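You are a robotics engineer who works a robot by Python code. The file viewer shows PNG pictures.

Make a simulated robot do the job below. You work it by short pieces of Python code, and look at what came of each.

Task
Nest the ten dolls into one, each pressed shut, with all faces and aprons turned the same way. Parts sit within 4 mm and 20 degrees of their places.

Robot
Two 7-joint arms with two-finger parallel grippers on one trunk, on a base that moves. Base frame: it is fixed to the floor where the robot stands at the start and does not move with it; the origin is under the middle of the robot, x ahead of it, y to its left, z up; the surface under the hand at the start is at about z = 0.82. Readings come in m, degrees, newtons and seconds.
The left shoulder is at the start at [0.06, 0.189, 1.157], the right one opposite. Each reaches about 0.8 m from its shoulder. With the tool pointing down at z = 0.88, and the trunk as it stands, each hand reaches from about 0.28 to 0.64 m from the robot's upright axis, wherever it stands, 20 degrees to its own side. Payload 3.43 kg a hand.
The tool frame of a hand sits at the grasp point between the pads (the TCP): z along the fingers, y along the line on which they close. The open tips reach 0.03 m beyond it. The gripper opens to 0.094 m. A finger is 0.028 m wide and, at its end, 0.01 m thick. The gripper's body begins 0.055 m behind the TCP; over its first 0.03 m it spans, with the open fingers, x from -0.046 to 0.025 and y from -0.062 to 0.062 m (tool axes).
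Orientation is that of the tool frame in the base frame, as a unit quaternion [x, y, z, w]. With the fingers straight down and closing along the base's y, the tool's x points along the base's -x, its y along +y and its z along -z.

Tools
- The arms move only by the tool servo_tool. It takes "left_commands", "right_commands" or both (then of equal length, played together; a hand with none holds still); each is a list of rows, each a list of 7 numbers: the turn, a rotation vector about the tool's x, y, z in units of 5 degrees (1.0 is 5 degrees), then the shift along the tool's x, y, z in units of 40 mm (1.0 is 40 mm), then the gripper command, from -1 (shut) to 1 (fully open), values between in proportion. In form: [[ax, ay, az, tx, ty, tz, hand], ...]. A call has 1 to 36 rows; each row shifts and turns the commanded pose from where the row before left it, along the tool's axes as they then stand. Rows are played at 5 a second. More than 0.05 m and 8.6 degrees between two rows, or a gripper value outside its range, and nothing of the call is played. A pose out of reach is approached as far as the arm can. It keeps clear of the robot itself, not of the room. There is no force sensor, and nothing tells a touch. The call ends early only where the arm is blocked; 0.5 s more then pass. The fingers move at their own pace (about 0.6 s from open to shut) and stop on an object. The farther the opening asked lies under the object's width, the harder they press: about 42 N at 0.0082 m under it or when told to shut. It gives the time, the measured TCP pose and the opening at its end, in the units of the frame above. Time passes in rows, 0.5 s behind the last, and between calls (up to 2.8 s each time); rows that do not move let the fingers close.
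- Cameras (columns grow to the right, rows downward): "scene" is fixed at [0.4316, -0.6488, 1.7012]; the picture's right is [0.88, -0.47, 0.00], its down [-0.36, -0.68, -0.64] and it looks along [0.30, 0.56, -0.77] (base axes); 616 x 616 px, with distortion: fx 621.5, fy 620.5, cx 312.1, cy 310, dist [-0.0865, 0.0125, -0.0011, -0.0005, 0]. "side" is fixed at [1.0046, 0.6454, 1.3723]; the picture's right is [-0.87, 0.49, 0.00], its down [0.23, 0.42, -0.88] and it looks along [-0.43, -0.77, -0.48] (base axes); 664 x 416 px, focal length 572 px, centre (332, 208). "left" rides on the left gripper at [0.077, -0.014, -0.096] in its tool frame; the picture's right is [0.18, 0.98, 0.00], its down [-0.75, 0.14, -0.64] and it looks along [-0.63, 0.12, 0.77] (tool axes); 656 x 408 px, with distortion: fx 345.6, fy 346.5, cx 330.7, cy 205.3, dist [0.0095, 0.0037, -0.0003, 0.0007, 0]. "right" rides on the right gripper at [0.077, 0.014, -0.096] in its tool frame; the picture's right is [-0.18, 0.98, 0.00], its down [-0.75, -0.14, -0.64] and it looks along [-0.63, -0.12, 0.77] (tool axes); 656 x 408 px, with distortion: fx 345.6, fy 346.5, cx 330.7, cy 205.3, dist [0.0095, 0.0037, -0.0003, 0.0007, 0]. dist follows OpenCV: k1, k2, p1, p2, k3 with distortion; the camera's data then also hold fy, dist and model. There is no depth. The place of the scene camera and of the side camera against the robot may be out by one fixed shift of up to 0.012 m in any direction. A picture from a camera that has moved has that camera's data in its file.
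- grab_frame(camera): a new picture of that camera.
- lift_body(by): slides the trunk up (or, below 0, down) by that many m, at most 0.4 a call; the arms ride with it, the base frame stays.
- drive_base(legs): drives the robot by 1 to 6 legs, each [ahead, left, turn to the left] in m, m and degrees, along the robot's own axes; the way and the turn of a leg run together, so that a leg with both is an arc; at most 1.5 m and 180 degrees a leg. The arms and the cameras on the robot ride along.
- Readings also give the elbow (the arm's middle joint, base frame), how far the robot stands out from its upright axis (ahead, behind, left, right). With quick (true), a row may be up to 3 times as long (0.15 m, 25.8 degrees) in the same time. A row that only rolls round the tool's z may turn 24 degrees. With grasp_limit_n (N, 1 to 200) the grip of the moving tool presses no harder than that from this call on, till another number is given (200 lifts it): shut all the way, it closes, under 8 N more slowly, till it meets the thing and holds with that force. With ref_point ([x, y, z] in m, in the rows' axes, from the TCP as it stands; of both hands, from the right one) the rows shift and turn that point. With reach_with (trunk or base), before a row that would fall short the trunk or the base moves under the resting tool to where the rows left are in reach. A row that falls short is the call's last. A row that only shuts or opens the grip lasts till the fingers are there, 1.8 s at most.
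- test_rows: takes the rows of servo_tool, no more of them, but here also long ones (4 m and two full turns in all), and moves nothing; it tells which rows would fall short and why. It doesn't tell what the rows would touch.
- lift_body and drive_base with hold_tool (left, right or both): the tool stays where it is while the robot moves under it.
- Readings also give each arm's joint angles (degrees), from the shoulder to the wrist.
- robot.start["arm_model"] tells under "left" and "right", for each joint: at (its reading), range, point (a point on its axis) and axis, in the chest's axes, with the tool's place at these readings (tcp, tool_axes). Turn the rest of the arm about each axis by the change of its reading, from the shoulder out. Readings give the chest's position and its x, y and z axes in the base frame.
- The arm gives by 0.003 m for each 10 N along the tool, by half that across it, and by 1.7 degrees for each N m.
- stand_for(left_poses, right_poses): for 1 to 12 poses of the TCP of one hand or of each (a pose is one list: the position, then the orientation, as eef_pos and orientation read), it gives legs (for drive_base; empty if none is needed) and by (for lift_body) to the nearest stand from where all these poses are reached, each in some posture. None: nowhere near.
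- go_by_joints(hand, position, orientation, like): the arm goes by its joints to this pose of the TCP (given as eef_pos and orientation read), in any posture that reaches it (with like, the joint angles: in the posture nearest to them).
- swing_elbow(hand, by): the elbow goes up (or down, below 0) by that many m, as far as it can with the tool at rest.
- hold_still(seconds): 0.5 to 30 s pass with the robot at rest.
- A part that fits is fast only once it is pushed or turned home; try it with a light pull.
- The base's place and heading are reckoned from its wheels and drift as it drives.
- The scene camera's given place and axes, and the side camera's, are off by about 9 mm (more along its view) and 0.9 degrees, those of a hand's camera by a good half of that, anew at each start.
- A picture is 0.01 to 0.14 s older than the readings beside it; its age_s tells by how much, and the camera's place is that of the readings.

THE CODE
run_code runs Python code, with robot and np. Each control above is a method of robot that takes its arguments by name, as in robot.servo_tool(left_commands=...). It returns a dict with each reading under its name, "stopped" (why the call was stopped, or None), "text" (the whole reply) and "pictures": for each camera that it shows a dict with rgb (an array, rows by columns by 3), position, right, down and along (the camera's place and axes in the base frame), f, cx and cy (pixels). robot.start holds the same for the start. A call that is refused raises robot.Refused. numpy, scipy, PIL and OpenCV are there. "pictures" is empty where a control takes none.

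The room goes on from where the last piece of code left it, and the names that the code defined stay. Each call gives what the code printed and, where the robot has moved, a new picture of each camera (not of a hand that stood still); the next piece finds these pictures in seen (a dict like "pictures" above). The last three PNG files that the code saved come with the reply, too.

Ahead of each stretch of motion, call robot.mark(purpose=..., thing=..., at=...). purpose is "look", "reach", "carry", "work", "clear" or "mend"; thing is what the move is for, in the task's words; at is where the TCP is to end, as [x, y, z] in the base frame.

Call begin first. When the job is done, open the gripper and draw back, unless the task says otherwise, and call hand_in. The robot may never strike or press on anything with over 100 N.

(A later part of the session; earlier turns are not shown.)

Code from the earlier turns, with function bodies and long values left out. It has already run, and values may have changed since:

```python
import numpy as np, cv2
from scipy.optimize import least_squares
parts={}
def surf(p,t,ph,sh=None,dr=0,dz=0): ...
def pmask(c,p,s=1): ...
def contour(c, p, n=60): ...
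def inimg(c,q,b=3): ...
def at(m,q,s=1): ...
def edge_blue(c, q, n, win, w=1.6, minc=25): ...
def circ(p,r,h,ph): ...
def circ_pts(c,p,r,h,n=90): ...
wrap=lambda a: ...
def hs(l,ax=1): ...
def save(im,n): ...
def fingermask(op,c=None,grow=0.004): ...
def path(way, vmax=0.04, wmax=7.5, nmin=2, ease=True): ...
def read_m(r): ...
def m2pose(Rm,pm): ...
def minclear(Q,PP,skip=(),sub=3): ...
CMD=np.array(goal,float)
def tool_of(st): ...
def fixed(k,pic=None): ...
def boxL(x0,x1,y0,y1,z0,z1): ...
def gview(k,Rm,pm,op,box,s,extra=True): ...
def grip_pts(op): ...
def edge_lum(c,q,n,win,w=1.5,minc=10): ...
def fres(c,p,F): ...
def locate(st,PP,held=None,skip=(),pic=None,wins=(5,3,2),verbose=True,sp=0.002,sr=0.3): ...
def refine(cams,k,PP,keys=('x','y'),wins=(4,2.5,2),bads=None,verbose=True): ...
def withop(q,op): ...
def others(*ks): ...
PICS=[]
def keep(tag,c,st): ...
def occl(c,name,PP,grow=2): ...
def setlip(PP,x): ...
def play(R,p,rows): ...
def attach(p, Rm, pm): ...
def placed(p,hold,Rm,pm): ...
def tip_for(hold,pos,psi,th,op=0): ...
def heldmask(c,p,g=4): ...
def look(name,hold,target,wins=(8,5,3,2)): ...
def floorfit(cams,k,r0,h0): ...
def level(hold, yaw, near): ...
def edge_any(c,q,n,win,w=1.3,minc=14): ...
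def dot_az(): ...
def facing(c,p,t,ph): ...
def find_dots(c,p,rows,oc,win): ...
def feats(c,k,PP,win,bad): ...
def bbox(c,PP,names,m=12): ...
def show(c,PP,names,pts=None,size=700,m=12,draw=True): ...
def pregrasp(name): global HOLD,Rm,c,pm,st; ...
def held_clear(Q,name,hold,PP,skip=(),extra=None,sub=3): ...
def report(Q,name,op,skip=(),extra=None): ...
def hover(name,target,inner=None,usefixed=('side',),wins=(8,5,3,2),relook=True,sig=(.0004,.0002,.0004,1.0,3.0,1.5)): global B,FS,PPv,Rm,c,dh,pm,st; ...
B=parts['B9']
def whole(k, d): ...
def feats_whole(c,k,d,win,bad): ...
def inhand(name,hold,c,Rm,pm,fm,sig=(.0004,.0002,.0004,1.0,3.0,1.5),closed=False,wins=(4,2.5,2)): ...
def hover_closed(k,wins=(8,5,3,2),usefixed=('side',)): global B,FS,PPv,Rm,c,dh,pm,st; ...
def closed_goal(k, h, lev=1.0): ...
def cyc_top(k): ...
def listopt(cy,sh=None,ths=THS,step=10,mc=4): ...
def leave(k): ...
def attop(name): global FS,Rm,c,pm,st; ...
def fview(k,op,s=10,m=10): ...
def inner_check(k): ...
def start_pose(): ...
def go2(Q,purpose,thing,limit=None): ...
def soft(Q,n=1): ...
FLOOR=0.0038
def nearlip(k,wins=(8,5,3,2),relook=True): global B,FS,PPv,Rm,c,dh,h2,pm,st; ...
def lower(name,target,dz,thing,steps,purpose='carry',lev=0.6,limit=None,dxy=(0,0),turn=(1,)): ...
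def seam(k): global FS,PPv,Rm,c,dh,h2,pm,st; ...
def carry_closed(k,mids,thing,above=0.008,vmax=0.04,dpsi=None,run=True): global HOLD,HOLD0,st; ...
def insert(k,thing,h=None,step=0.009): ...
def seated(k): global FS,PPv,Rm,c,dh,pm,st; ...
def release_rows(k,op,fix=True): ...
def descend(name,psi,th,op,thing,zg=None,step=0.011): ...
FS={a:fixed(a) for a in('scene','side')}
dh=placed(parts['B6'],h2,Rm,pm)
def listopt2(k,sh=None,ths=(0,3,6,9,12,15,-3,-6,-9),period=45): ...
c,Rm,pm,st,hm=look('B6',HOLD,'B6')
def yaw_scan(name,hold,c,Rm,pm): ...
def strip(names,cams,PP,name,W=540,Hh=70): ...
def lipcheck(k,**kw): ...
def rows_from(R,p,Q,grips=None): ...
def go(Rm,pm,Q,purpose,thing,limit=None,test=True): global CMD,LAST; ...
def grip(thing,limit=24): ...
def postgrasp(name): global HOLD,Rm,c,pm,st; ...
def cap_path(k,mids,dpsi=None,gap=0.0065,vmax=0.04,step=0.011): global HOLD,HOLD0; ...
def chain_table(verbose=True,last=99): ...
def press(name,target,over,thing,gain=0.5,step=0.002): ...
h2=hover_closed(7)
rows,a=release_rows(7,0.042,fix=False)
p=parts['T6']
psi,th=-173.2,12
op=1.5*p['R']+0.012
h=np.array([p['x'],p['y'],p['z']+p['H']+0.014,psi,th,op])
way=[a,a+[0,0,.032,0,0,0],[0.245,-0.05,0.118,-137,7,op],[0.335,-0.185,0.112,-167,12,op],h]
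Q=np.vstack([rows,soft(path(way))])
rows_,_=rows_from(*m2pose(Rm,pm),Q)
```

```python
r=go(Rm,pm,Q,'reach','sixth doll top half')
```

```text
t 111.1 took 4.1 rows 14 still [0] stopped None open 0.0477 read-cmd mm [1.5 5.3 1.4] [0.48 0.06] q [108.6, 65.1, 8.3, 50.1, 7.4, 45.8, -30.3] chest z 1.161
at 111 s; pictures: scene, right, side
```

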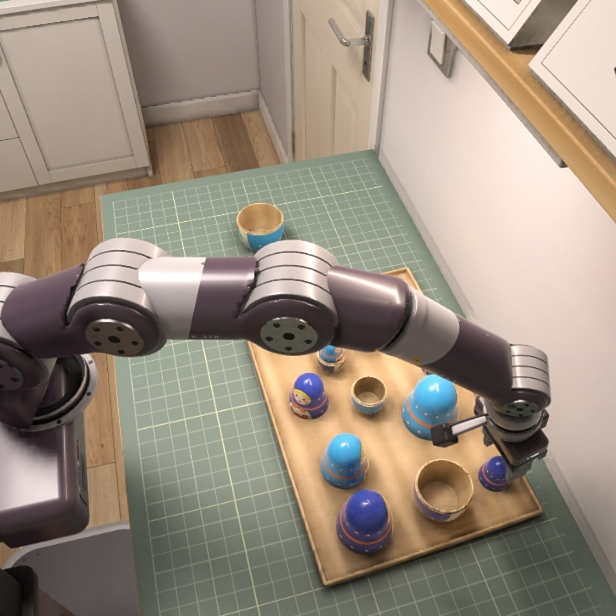

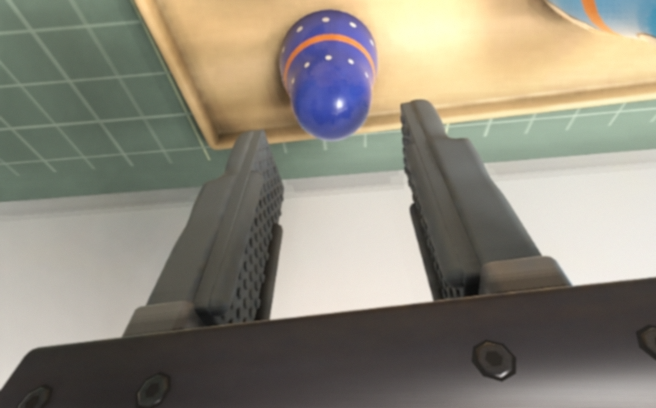

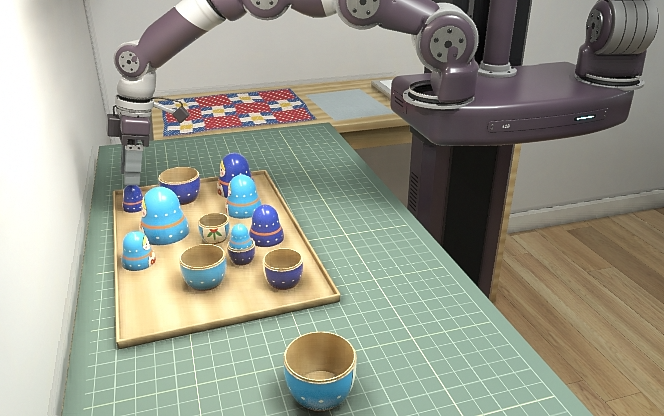

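```python
attop('T6')
```

```text
grid 46 {'T1': (82, 0.31)} 
 tip [   0.3772   -0.221     0.0697 -172.9543   11.9035    0.0477] off cmd mm [-0.65  1.03  0.9 ] roll 0.18
T6 n 354 res 0.2 {'x': -0.07, 'y': 0.24}
yaw -16.012252450655264 dots 10 [ 0.01 -0.02 -0.36]
at 111 s; pictures: a.png, b.png
```

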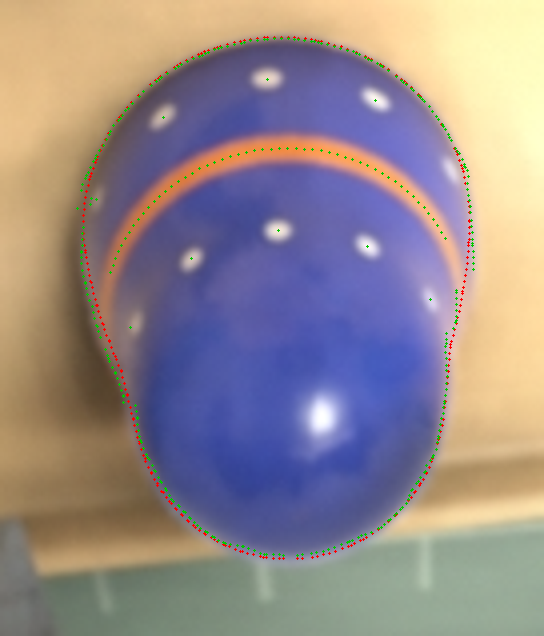

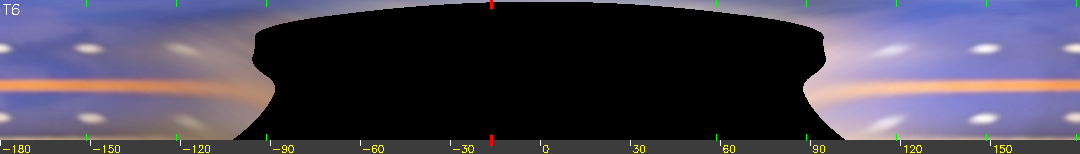

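```python
strip(['T6'],[FS['side'],FS['scene']],parts,'b.png',720,140)
save(hs([show(FS[a],parts,['T6'],size=500,m=8,draw=False) for a in FS]),'a.png')
print([ (p[0]) for p in PICS])
```

```text
['B9 grasp', 'B9 place', 'D10 hover', 'D10 pre', 'D10 over B9', 'D10 over B9', 'None over T9', 'None over T9', 'T9 over B9', 'T9 over B9', 'T9 over B9', 'T9 over B9', 'doll 9 over', 'doll 9 in', 'None over T8', 'None over T8', 'None over T8', 'T8 at lip', 'T8 at lip', 'doll 8 over', 'doll 8 in', 'None over B6', 'None over B6', 'B6 over B6', 'B6 over B6', 'None over T7', 'None over T7', 'T7 at lip', 'None over T7', 'None over T7', 'T7 over T7', 'T7 at lip', 'T7 at lip', 'T7 at lip', 'doll 7 over', 'doll 7 in', 'None over T6']
at 111 s; pictures: b.png, a.png
```

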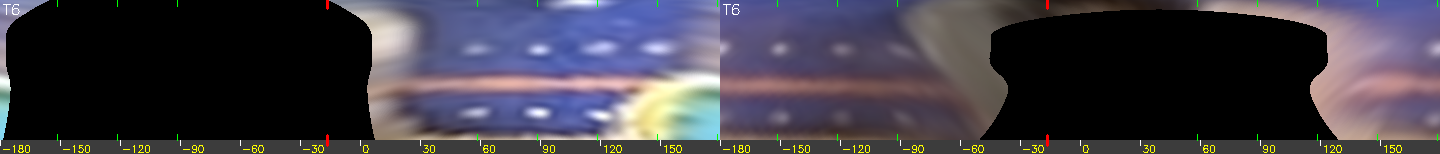

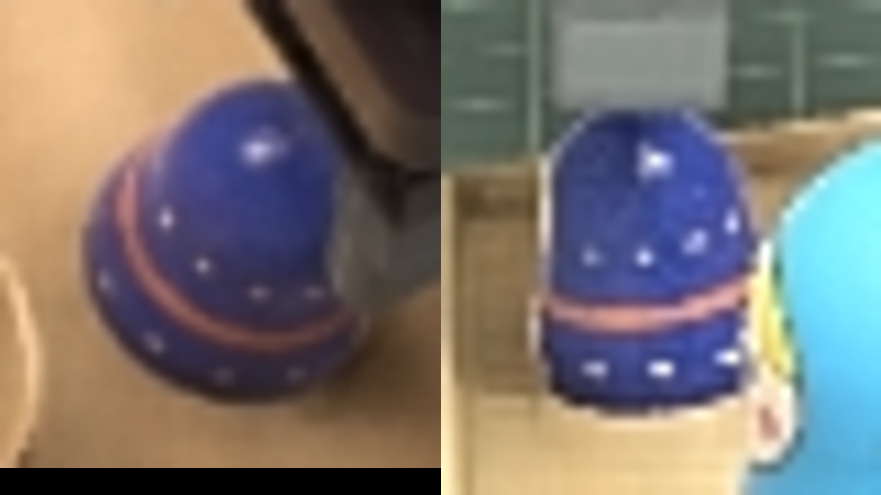

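```python
r=descend('T6',-173.5,12,op,'sixth doll top half')
```

```text
clear (np.float64(0.06081245952241826), 'wall')
seen - chain mm [-0.92  0.21  1.38]
t 112.7 took 1.6 rows 6 still [] stopped None open 0.0477 read-cmd mm [ 2.2  3.8 -0.4] [0.34 0.42] q [108.6, 69.7, 8.9, 47.6, 7.7, 42.6, -30.4] chest z 1.161
at 113 s; pictures: scene, right, side
```

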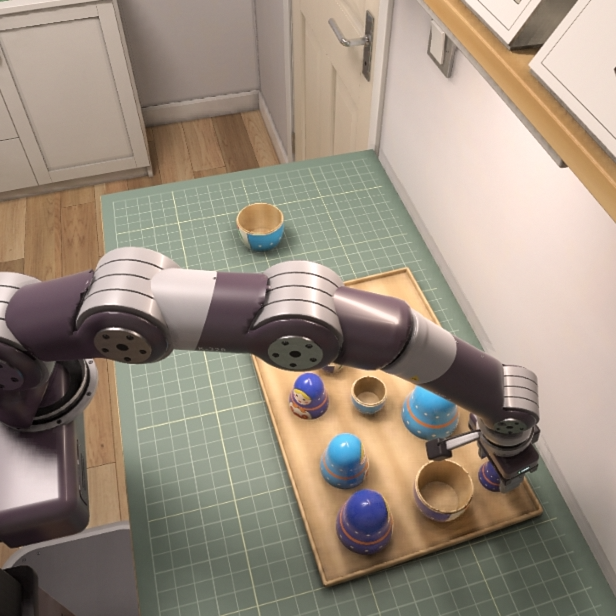

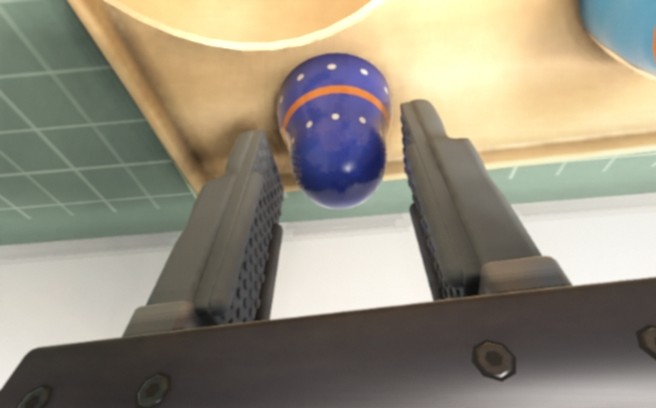

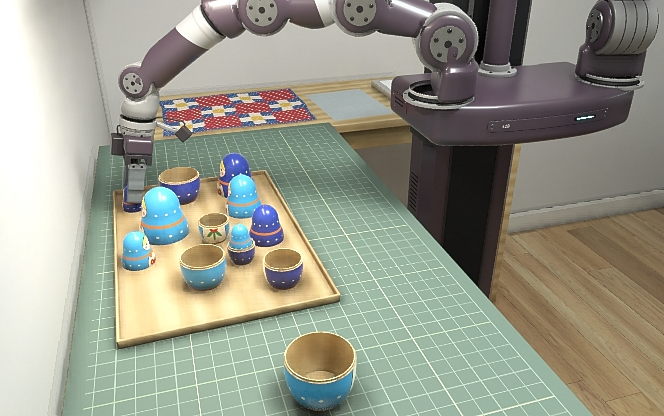

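```python
pregrasp('T6')
```

```text
grid 38 {'T1': (75, 0.3), 'B2': (31, 0.28)} 
 tip [   0.3773   -0.2217    0.0314 -173.3249   12.3526    0.0477] off cmd mm [-0.47  0.13 -0.8 ] roll -0.03
T6 n 384 res 0.19 {'x': -0.16, 'y': 0.41}
axis in tool mm [-0.34  0.24 30.07] tips at t 0.534
at 113 s; pictures: a.png
```

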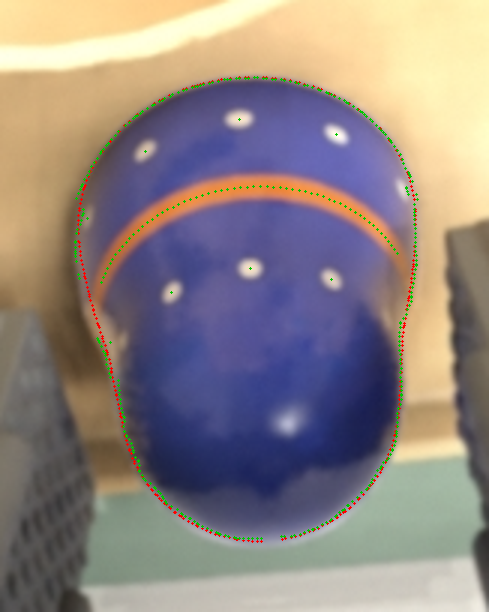

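```python
r=grip('sixth doll top half',24)
```

```text
t 113.8 took 1.1 rows 1 still [0] stopped None open 0.0347 read-cmd mm [ 2.5  3.7 -0.6] [0.22 0.31] q [108.6, 70.0, 8.7, 47.3, 7.6, 43.0, -30.2] chest z 1.161
at 114 s; pictures: scene, right, side
```

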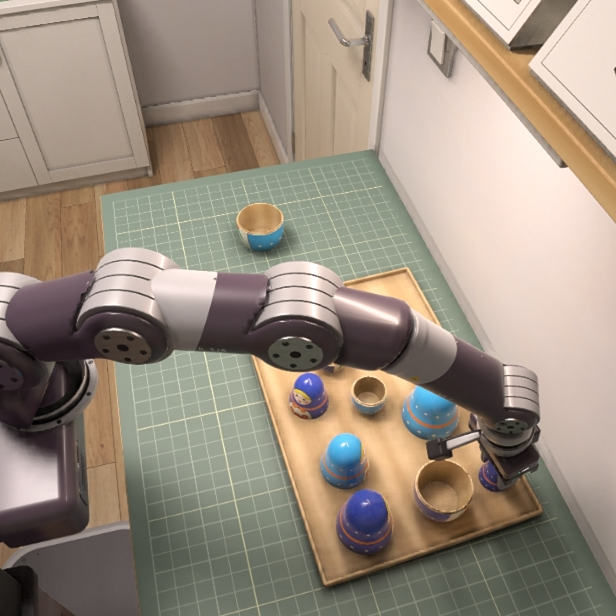

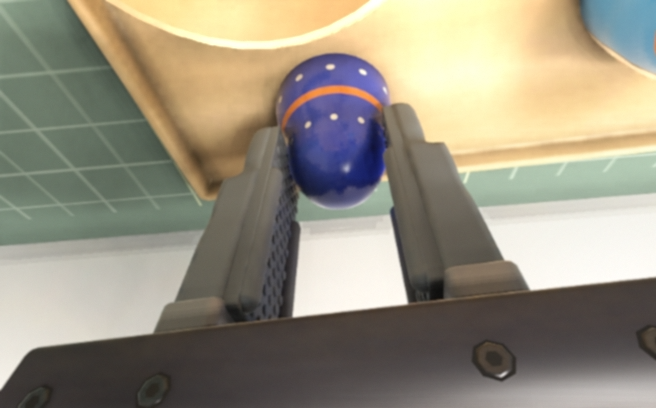

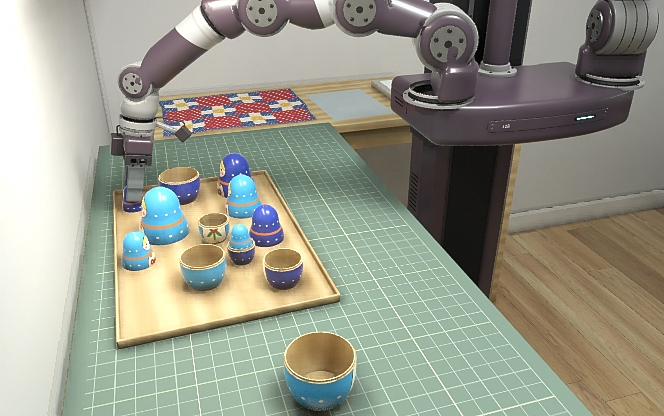

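```python
postgrasp('T6')
Q=cap_path(6,[(0.352,-0.208,0.100,0.06),(0.262,-0.135,0.114,0.45),(0.212,0.005,0.116,0.9)]); print(Q.round(3))
rows_,_=rows_from(*m2pose(Rm,pm),Q); print(robot.test_rows(right_commands=rows_)['text'][:400])
```

```text
grid 38 {'T1': (82, 0.39), 'B2': (30, 0.26)} 
 tip [   0.3776   -0.2219    0.0311 -173.3655   12.2259    0.0347] off cmd mm [-0.17 -0.05 -1.14] roll -0.05
turn-in-grip candidates [(1, 294), (18, -36)]
T6 in hand: n 267 res 0.05 shift mm [-0.07 -0.19  0.12] turn deg [ 0.02  0.29 -0.5 ]
base over table mm -0.43 tilt [-0.2  0.4] yaw -15.6
rows 18 hand (np.float64(0.02085100485964688), 'B3') held (np.float64(0.014530190487050258), 'B2')
base over inner top, offset, psi left [(13, 113, -11), (13, 75, -7), (14, 37, -3), (9, 11, -1), (5, 0, 0), (-3, 0, 0), (-11, 0, 0), (-19, 0, 0), (-28, 0, 0), (-32, 0, 0), (-33, 0, 0)]
[[   0.378   -0.222    0.044 -173.366   12.226    0.   ]
 [   0.374   -0.22     0.07  -173.652   12.286    0.   ]
 [   0.354   -0.209    0.099 -175.303   12.472    0.   ]
 [   0.322   -0.189    0.108 -179.059   12.474    0.   ]
 [   0.292   -0.167    0.112 -183.535   12.474    0.   ]
 [   0.265   -0.14     0.114 -188.282   12.474    0.   ]
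 [   0.248   -0.107    0.115 -192.789   12.474    0.   ]
 [   0.235   -0.071    0.115 -196.811   12.474    0.   ]
 [   0.224   -0.034    0.116 -200.613   12.474    0.   ]
 [   0.213    0.002    0.116 -204.392   12.474    0.   ]
 [   0.204    0.026    0.111 -207.046   12.474    0.   ]
 [   0.2      0.037    0.107 -208.22    12.474    0.   ]
 [   0.2      0.037    0.099 -208.22    12.474    0.   ]
 [   0.2      0.037    0.09  -208.22    12.474    0.   ]
 [   0.2      0.037    0.082 -208.22    12.474    0.   ]
 [   0.2      0.037    0.074 -208.22    12.474    0.   ]
 [   0.2      0.037    0.07  -208.22    12.474    0.   ]
 [   0.2      0.037    0.068 -208.22    12.474    0.   ]]
every row is in reach
at 114 s; pictures: scene, side, a.png
```

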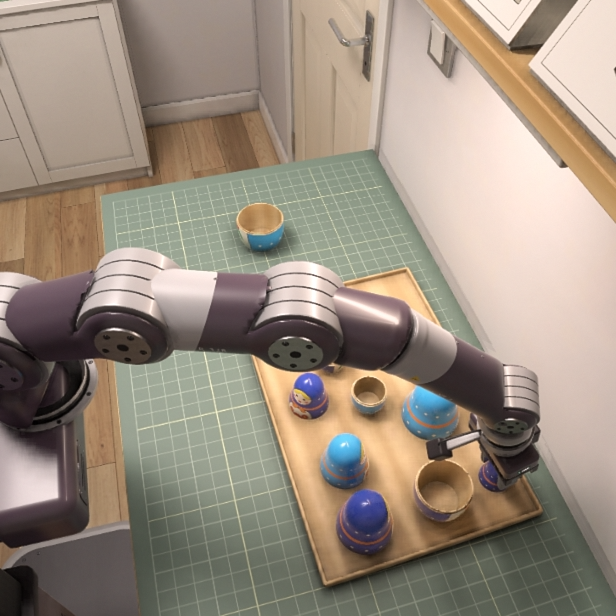

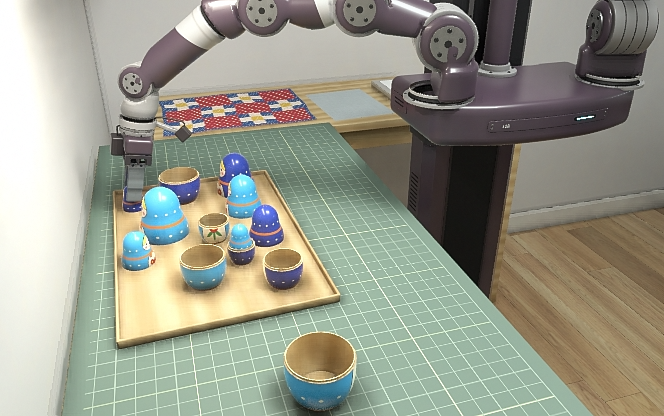

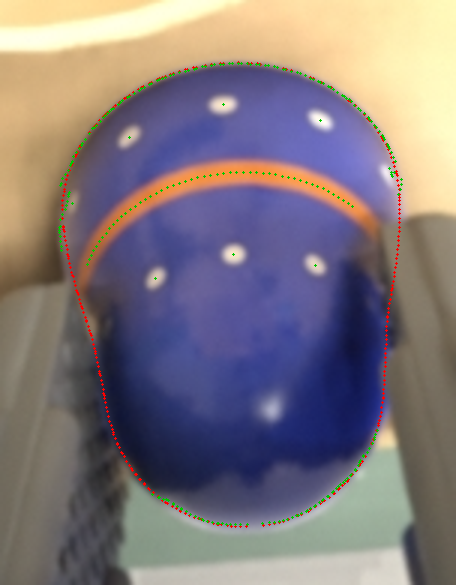

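```python
r=go2(Q,'carry','sixth doll top half')
```

```text
seen - chain mm [-0.74 -0.01 -0.38]
t 118.3 took 4.5 rows 18 still [] stopped None open 0.0347 read-cmd mm [1.6 4.1 0.7] [0.1  0.17] q [72.1, 25.4, 37.6, 92.6, -31.1, 18.1, 75.4] chest z 1.1655
at 118 s; pictures: scene, right, side
```

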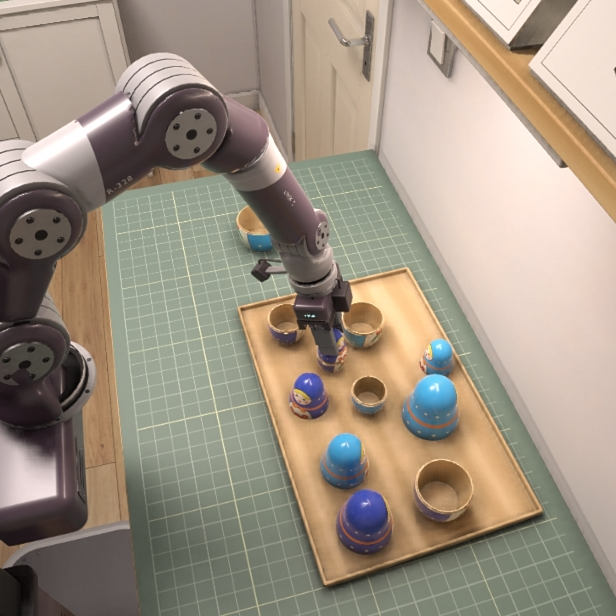

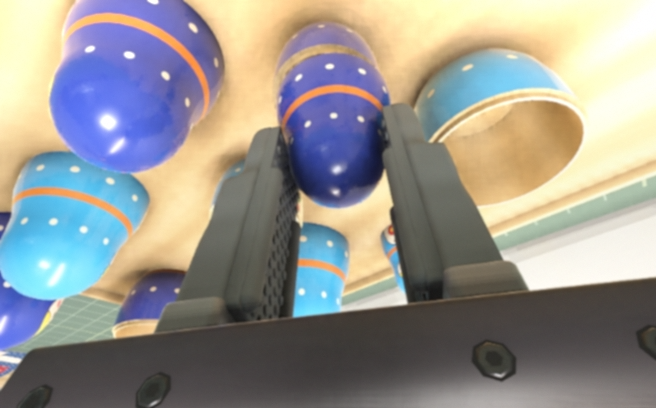

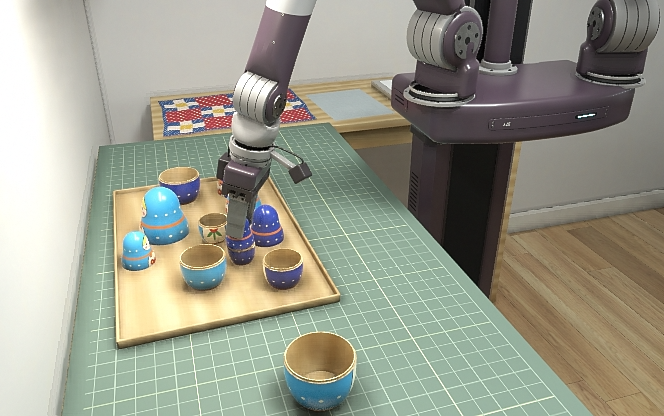

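```python
lipcheck(6)
```

```text
grid 63 {'T1': (120, 0.17), 'T2': (56, 0.47), 'T3': (343, 0.19), 'T4': (415, 0.23), 'T5': (65, 0.2), 'B2': (15, 0.93), 'B3': (118, 0.22)} 
 tip [   0.2021    0.0382    0.0678 -208.3571   12.6772    0.0347] off cmd mm [ 1.87  0.98 -0.65] roll -0.11
T6 in hand: n 263 res 0.07 shift mm [ 0.26  0.02 -0.28] turn deg [ 0.29 -0.27 -0.18]
B6 seen off mm [ 0.   -0.52] [34, 77]
 held - target mm 1.7 0.87 base above shoulder 6.07 tilt [-0.6 -0. ] yaws -50.5 -50.4
turn-in-grip candidates [(0, 306)]
at 118 s; pictures: a.png, b.png
```

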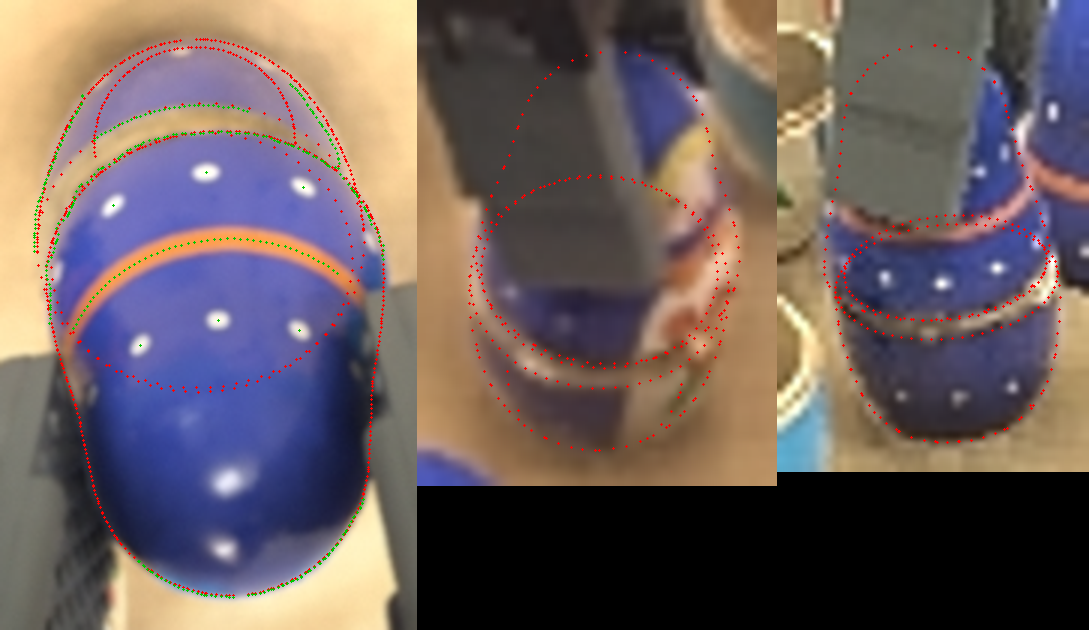

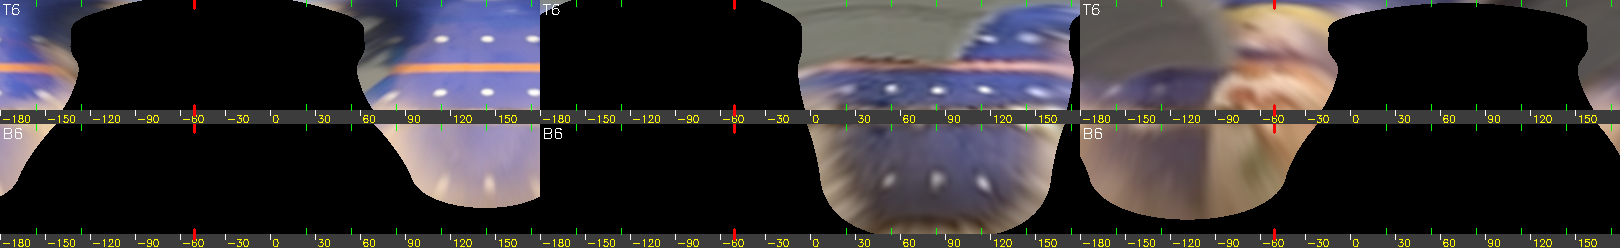

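```python
HOLD=h2; parts['B6'].update(x=(parts['B6']['x']+B['x'])/2,y=(parts['B6']['y']+B['y'])/2)
r=lower('T6','B6',0.0047,'sixth doll top half',(.5,0))
```

```text
goal [   0.2004    0.037     0.0664 -208.4043   12.4907    0.    ] move mm [-1.65 -1.21 -1.37]
seen - chain mm [-0.2  -0.05 -0.62]
t 118.9 took 0.6 rows 2 still [] stopped None open 0.0347 read-cmd mm [-0.8  3.4  1.4] [0.01 0.1 ] q [72.4, 25.0, 38.1, 93.0, -31.3, 17.2, 75.6] chest z 1.1655
at 119 s; pictures: scene, side
```

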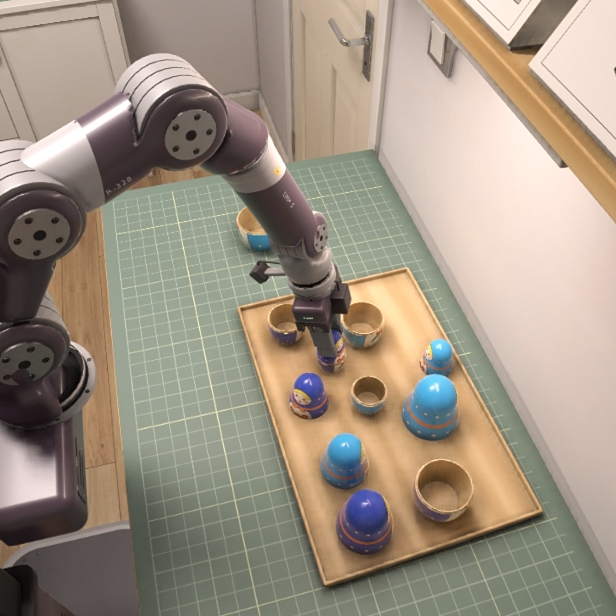

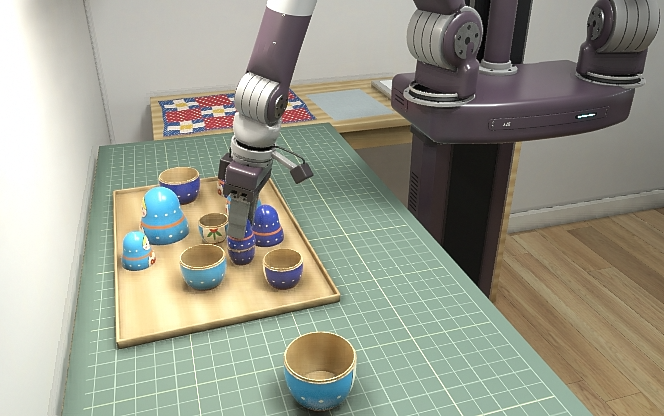

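```python
nearlip(6)
```

```text
grid 48 {'T1': (114, 0.18), 'T2': (42, 0.51), 'T3': (358, 0.17), 'T4': (411, 0.24), 'T5': (55, 0.16), 'B3': (121, 0.19)} 
 tip [   0.1998    0.0373    0.0661 -208.5006   12.5638    0.0347] off cmd mm [-0.65  0.32 -0.36] roll 0.3
T6 in hand: n 269 res 0.05 shift mm [ 0.2   0.05 -0.27] turn deg [ 0.22 -0.93 -0.29]
B6 seen off mm [-0.02 -0.02] [43, 66]
 held - target mm -0.21 0.29 base above shoulder 4.36 tilt [-0.5 -0.7] yaws -50.4 -50.4
at 119 s; pictures: a.png, b.png
```

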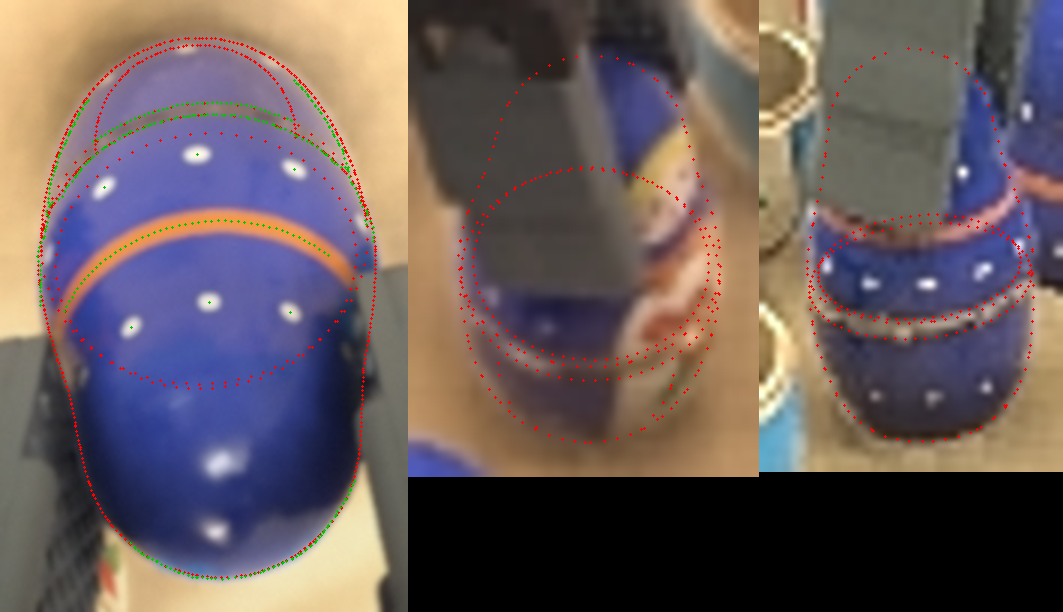

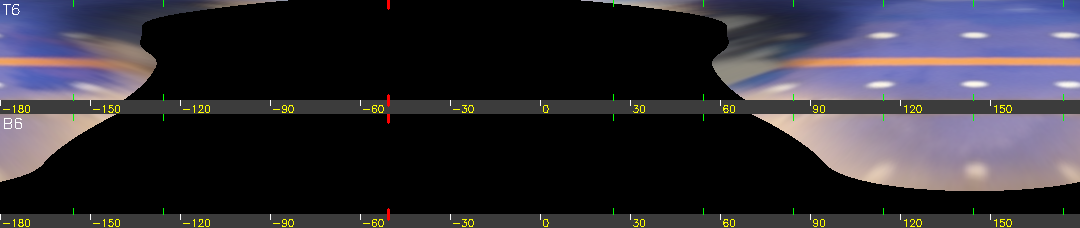

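```python
HOLD=h2
r=press('T6','B6',0.004,'sixth doll',gain=0.3)
```

```text
goal [   0.1998    0.0373    0.0577 -208.5006   12.5638    0.    ] drop mm 8.4 xy mm [ 0.08 -0.05]
t 120.3 took 1.4 rows 6 still [] stopped None open 0.0347 read-cmd mm [1.6 2.8 5.7] [0.28 0.12] q [72.2, 25.9, 38.7, 91.7, -32.4, 17.5, 76.7] chest z 1.1657
at 120 s; pictures: scene, right, side
```

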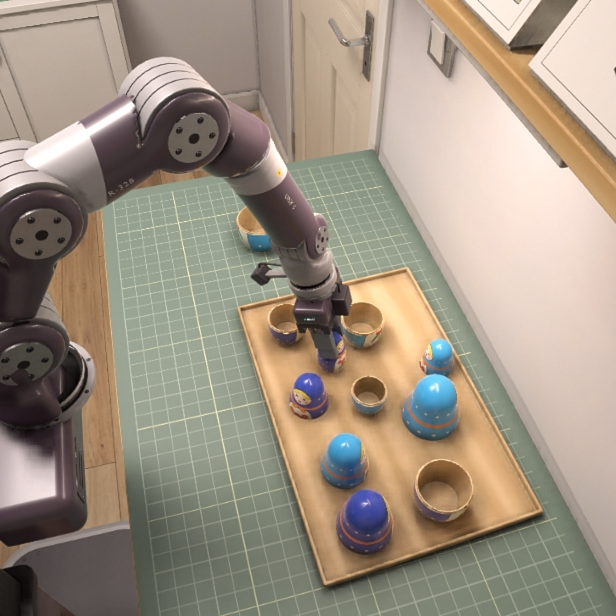

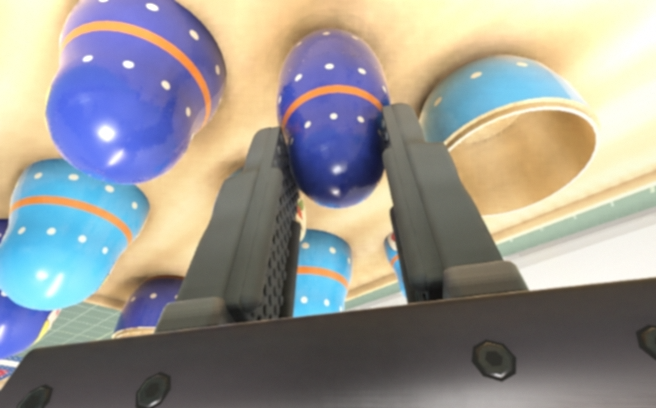

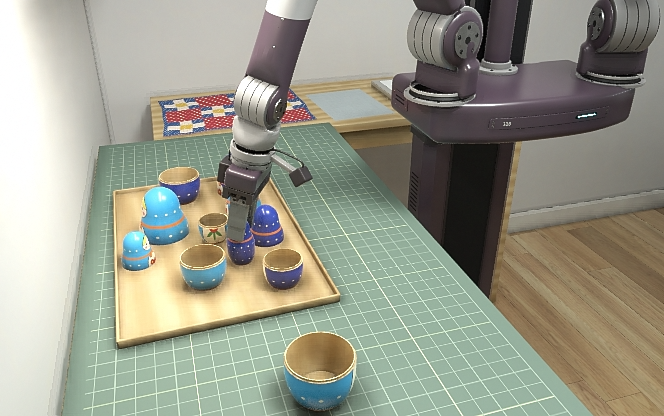

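```python
seam(6)
HOLD0=HOLD
Q=carry_closed(6,[(0.218,-0.005,0.124,0.55)],'sixth doll',run=False); print(Q.round(3))
rows_,_=rows_from(*m2pose(Rm,pm),Q); print(robot.test_rows(right_commands=rows_)['text'][:600])
```

```text
grid 45 {'T1': (114, 0.16), 'T2': (28, 0.55), 'T3': (329, 0.17), 'T4': (434, 0.24), 'T5': (59, 0.18), 'B2': (2, 0.38), 'B3': (121, 0.24)} 
 tip [   0.2011    0.0367    0.0613 -208.3885   12.6962    0.0347] off cmd mm [ 1.3  -0.54  0.63] roll -0.12
T6 in hand: n 340 res 0.05 shift mm [ 0.04  0.01 -0.14] turn deg [ 0.17  0.18 -0.11]
 arm gave mm 3.6 held - target mm 0.97 -0.49 base above shoulder -0.23 tilt [-1.  -0.4] yaws -50.3 -50.4
rows 23 hand (np.float64(0.017280014584855726), 'B3') held (np.float64(0.006100961616425288), 'B5')
[[   0.201    0.037    0.064 -208.389   12.696    0.   ]
 [   0.201    0.037    0.074 -208.389   12.696    0.   ]
 [   0.201    0.037    0.102 -208.389   12.696    0.   ]
 [   0.203    0.033    0.114 -201.586   12.696    0.   ]
 [   0.204    0.029    0.117 -194.159   12.696    0.   ]
 [   0.206    0.025    0.119 -186.733   12.696    0.   ]
 [   0.208    0.021    0.12  -179.306   12.696    0.   ]
 [   0.209    0.017    0.122 -171.879   12.696    0.   ]
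 [   0.211    0.013    0.122 -164.452   12.696    0.   ]
 [   0.213    0.008    0.123 -157.025   12.696    0.   ]
 [   0.214    0.004    0.124 -149.599   12.696    0.   ]
 [   0.216   -0.       0.124 -142.172   12.696    0.   ]
 [   0.218   -0.005    0.124 -134.745   12.696    0.   ]
 [   0.22    -0.01     0.124 -127.319   12.696    0.   ]
 [   0.222   -0.016    0.123 -119.892   12.696    0.   ]
 [   0.224   -0.021    0.122 -112.465   12.696    0.   ]
 [   0.227   -0.027    0.12  -105.038   12.696    0.   ]
 [   0.229   -0.033    0.118  -97.612   12.696    0.   ]
 [   0.231   -0.039    0.115  -90.185   12.696    0.   ]
 [   0.234   -0.045    0.112  -82.758   12.696    0.   ]
 [   0.235   -0.049    0.11   -77.56    12.696    0.   ]
 [   0.236   -0.051    0.109  -75.844   12.696    0.   ]
 [   0.236   -0.051    0.109  -75.109   12.696    0.   ]]
every row is in reach
at 120 s; pictures: scene, side, a.png
```

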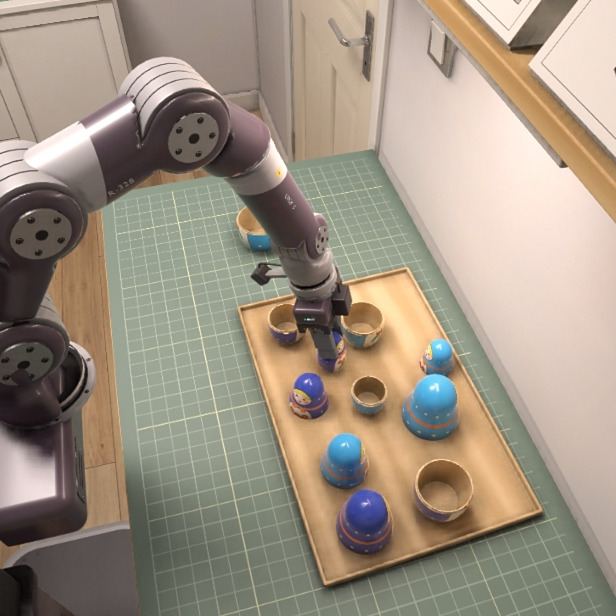

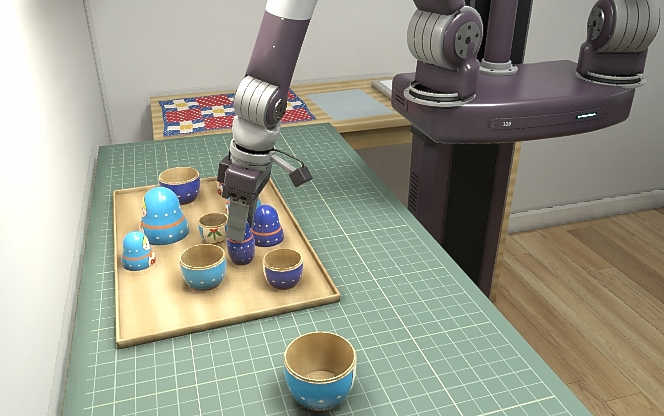

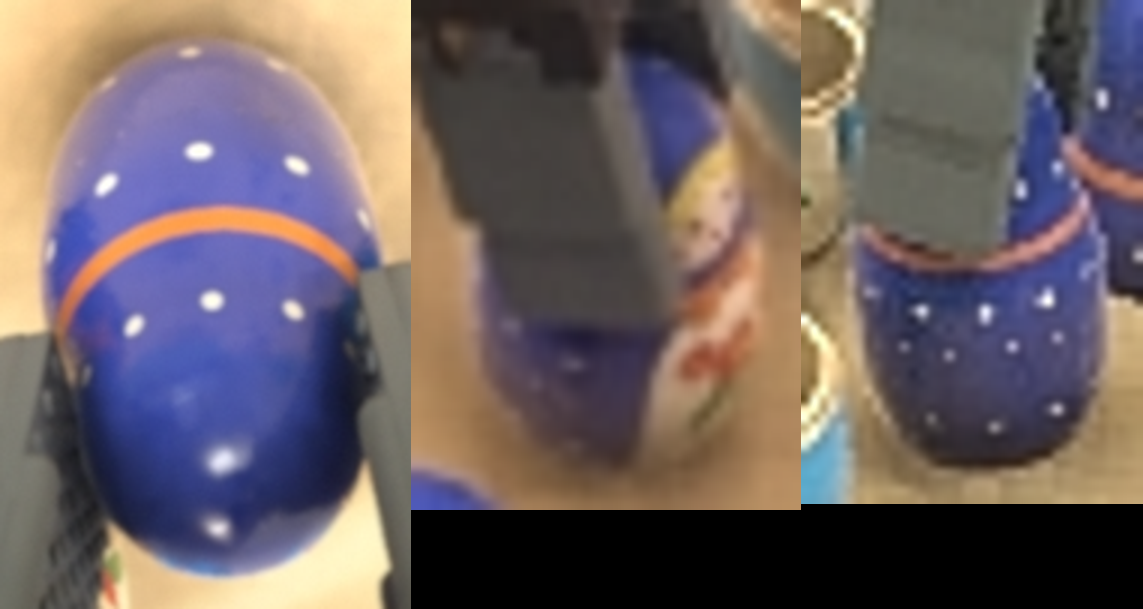

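```python
r=carry_closed(6,[(0.218,-0.005,0.122,0.55)],'sixth doll')
```

```text
rows 23 hand (np.float64(0.017280014584855726), 'B3') held (np.float64(0.006100961616425288), 'B5')
chain start [0.2005 0.037  0.0586] cmd [0.1998 0.0373 0.0577]
t 125.1 took 4.8 rows 23 still [] stopped None open 0.0347 read-cmd mm [1.1 3.4 1.4] [-0.11 -0.18] q [96.5, 33.7, 25.8, 79.5, 16.0, 46.9, -122.6] chest z 1.1582
at 125 s; pictures: scene, right, side
```

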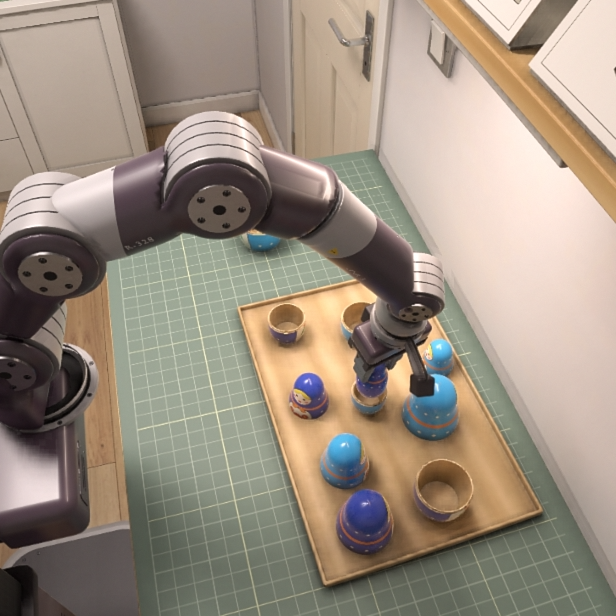

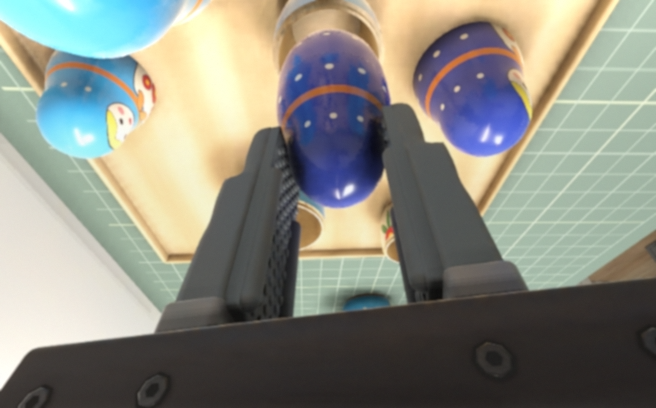

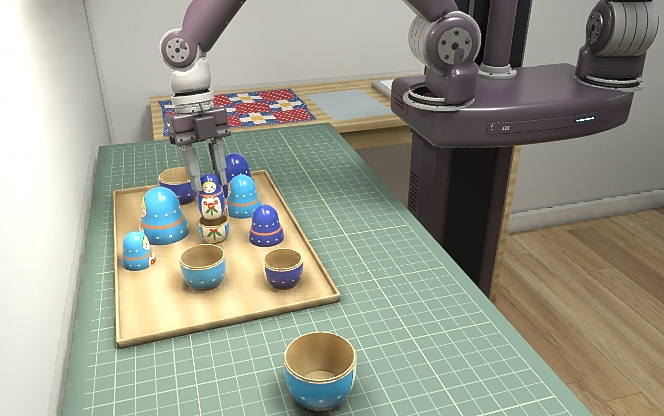

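```python
h2=hover_closed(6)
```

```text
grid 394 {'T1': (155, 0.26), 'T4': (268, 0.18), 'T5': (260, 0.19), 'B3': (44, 0.45), 'B4': (24, 0.75)} 
 tip [  0.2361  -0.0528   0.1086 -75.6117  12.638    0.0347] off cmd mm [-0.09 -1.5  -0.17] roll 0.34
T6 in hand: n 343 res 0.07 shift mm [ 0.23  0.06 -0.11] turn deg [-0.62  0.73 -0.19]
B5 n 46 res 0.22 {'x': -0.31, 'y': -0.32}
 held - target mm -0.75 -2.74 base above table 47.01 tilt [0.1 0.6] yaws 82.8 83
at 125 s; pictures: a.png, b.png
```

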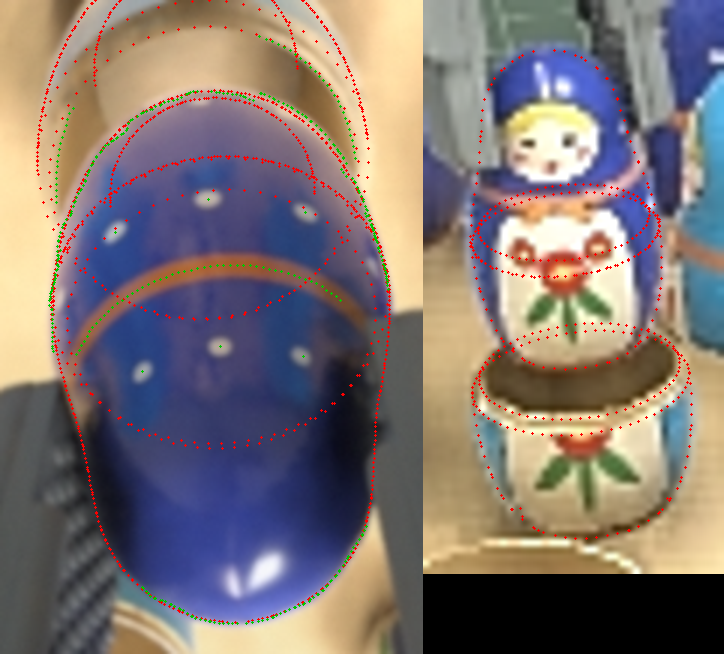

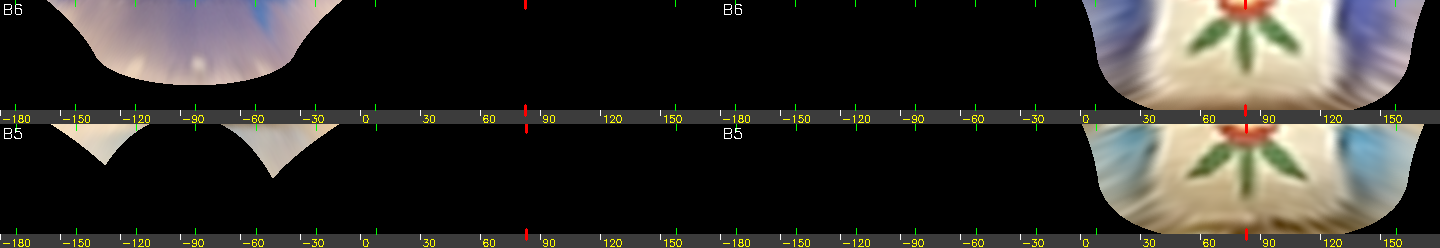

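```python
HOLD=h2; parts['B5'].update(x=B['x'],y=B['y'])
r=insert(6,'sixth doll')
```

```text
goal [  0.2362  -0.0503   0.0651 -75.3051  12.5181   0.    ] drop mm 43.5 xy mm [0.09 2.45]
hand (np.float64(0.01667018828086682), 'B5')
seen - chain mm [-0.27 -1.02 -0.37]
t 127.1 took 2.0 rows 7 still [] stopped None open 0.0347 read-cmd mm [0.3 2.4 2. ] [0.71 0.24] q [96.4, 38.5, 28.0, 77.4, 17.9, 42.0, -125.5] chest z 1.1582
at 127 s; pictures: scene, right, side
```

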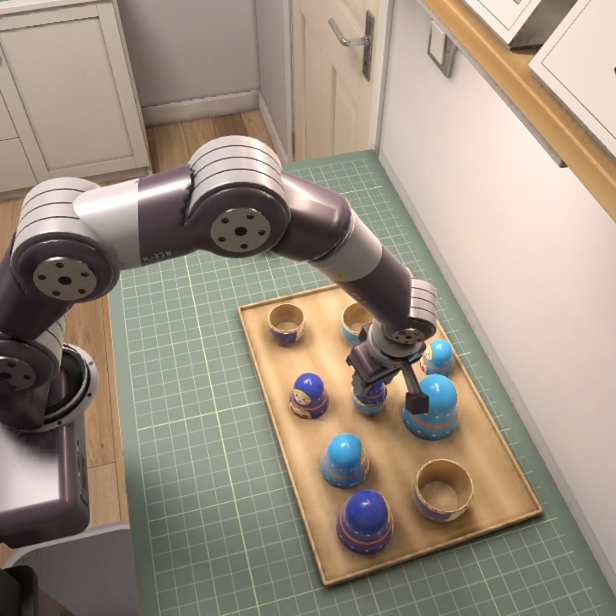

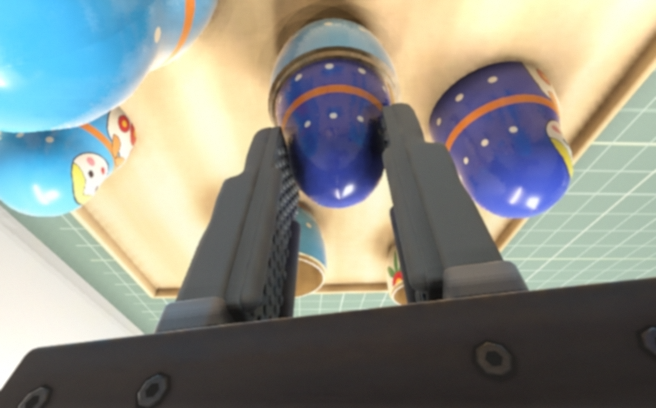

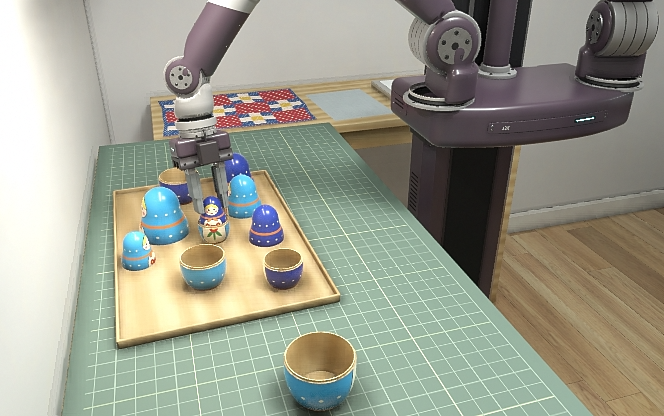

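```python
seated(6); listopt2(5)
```

```text
grid 182 {'T1': (211, 0.29), 'T4': (252, 0.1), 'T5': (160, 0.18), 'B3': (57, 0.89), 'B4': (20, 0.5)} 
 tip [  0.2369  -0.0514   0.0653 -75.0576  12.7255   0.0347] off cmd mm [ 0.74 -1.04  0.14] roll -0.06
 held - target mm 0.74 -0.83 base above table 3.65 tilt [0.2 0.2] yaws 83.3 83
T5 [0, -84, -195]
   -170.5 6 [5, -78, 149] 23/T1 34/T1 24/B4
   -125.5 9 [53, -32, -168] 48/wal 194/wal 23/B4
   -35.5 -9 [137, 56, -71] 23/T1 30/T1 23/B4
   9.5 -6 [-174, 101, -30] 4/wal 34/T1 24/B4
   54.5 -9 [-126, 147, 11] 23/wal 159/wal 23/B4
   144.5 9 [-42, -123, 108] 23/T1 30/T1 23/B4
at 127 s; pictures: a.png
```

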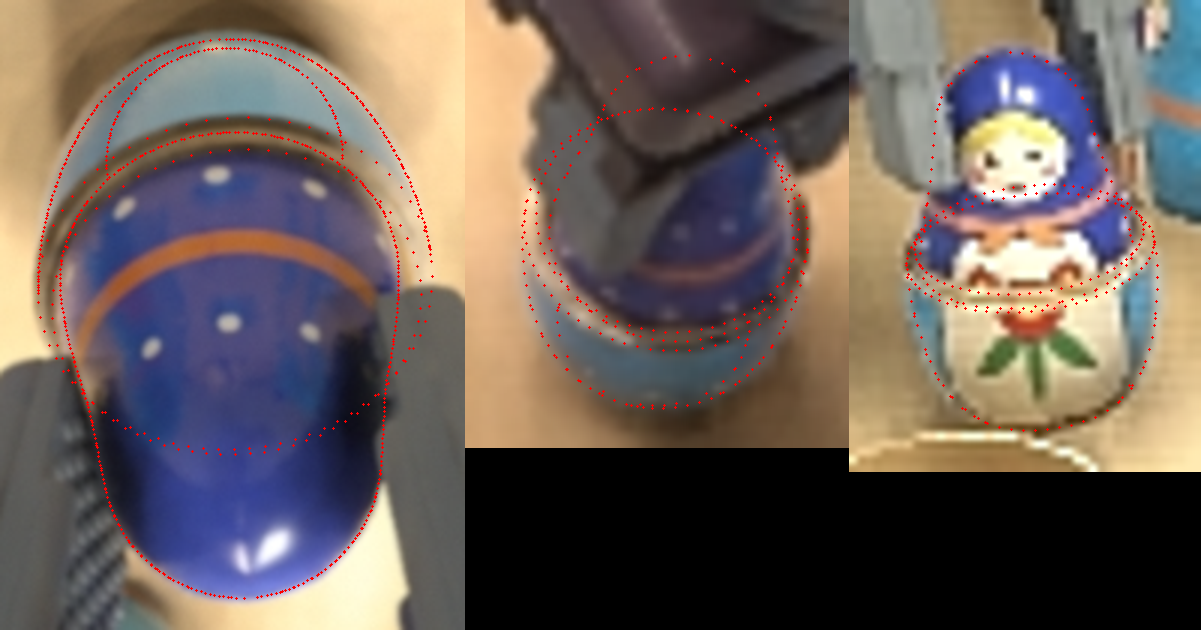

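```python
def refit_bottom(k):
    global B
    target='B%d'%(k-1); fm=fingermask(CMD[5],grow=.002); PP=others('T%d'%k,'B%d'%k)
    b=dict(parts[target]); T=dict(b); bad=fm|heldmask(c,dh,2)
    for win in (4,2.5,2):
        F=[]
        ph,q,n,rel=circ_pts(c,b,b['R'],b['H'],int(b['R']*1e4)); off,ok=edge_blue(c,q,-n,win,w=2.0); ok&=inimg(c,q,6)&~at(bad,q)&(rel>0.3)&(np.abs(wrap(np.degrees(ph)-b['yaw']))>52)
        F.append((lambda p,ph=ph[ok]:circ(p,p['R'],p['H'],ph),(q-n*off[:,None])[ok],n[ok],0.7))
        Tt,PH,q,n=contour(c,b); own=pmask(c,b,3); ok=inimg(c,q,6)&(at(own,q+n,3)==0)&~at(bad,q)&~at(occl(c,target,PP),q)&(Tt>0.3); Tt,PH,q,n=Tt[ok],PH[ok],q[ok],n[ok]
        if len(Tt): off,ok=edge_any(c,q,n,win); F.append((lambda p,Tt=Tt[ok],PH=PH[ok]:surf(p,Tt,PH),(q+n*off[:,None])[ok],n[ok],0.3))
        F=[f for f in F if len(f[1])]
        r=least_squares(lambda x:np.r_[fres(c,dict(T,x=T['x']+x[0],y=T['y']+x[1]),F),x/0.001],np.zeros(2),loss='soft_l1',f_scale=.25,x_scale=1e-3); b=dict(T,x=T['x']+r.x[0],y=T['y']+r.x[1])
    B=b; w=whole(k,dh); print(target,'seen off mm',(r.x*1e3).round(2),[len(f[1]) for f in F],'held - seen',round((w['x']-b['x'])*1e3,2),round((w['y']-b['y'])*1e3,2))
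refit_bottom(6); parts['B5'].update(x=B['x'],y=B['y'])
def test(Q):
    rows_,_=rows_from(*m2pose(Rm,pm),Q); print(robot.test_rows(right_commands=rows_)['text'][:700])
```

```text
B5 seen off mm [ 0.39 -0.33] [59, 101] held - seen 0.36 -0.5
at 127 s; pictures: none, as the robot has not moved
```

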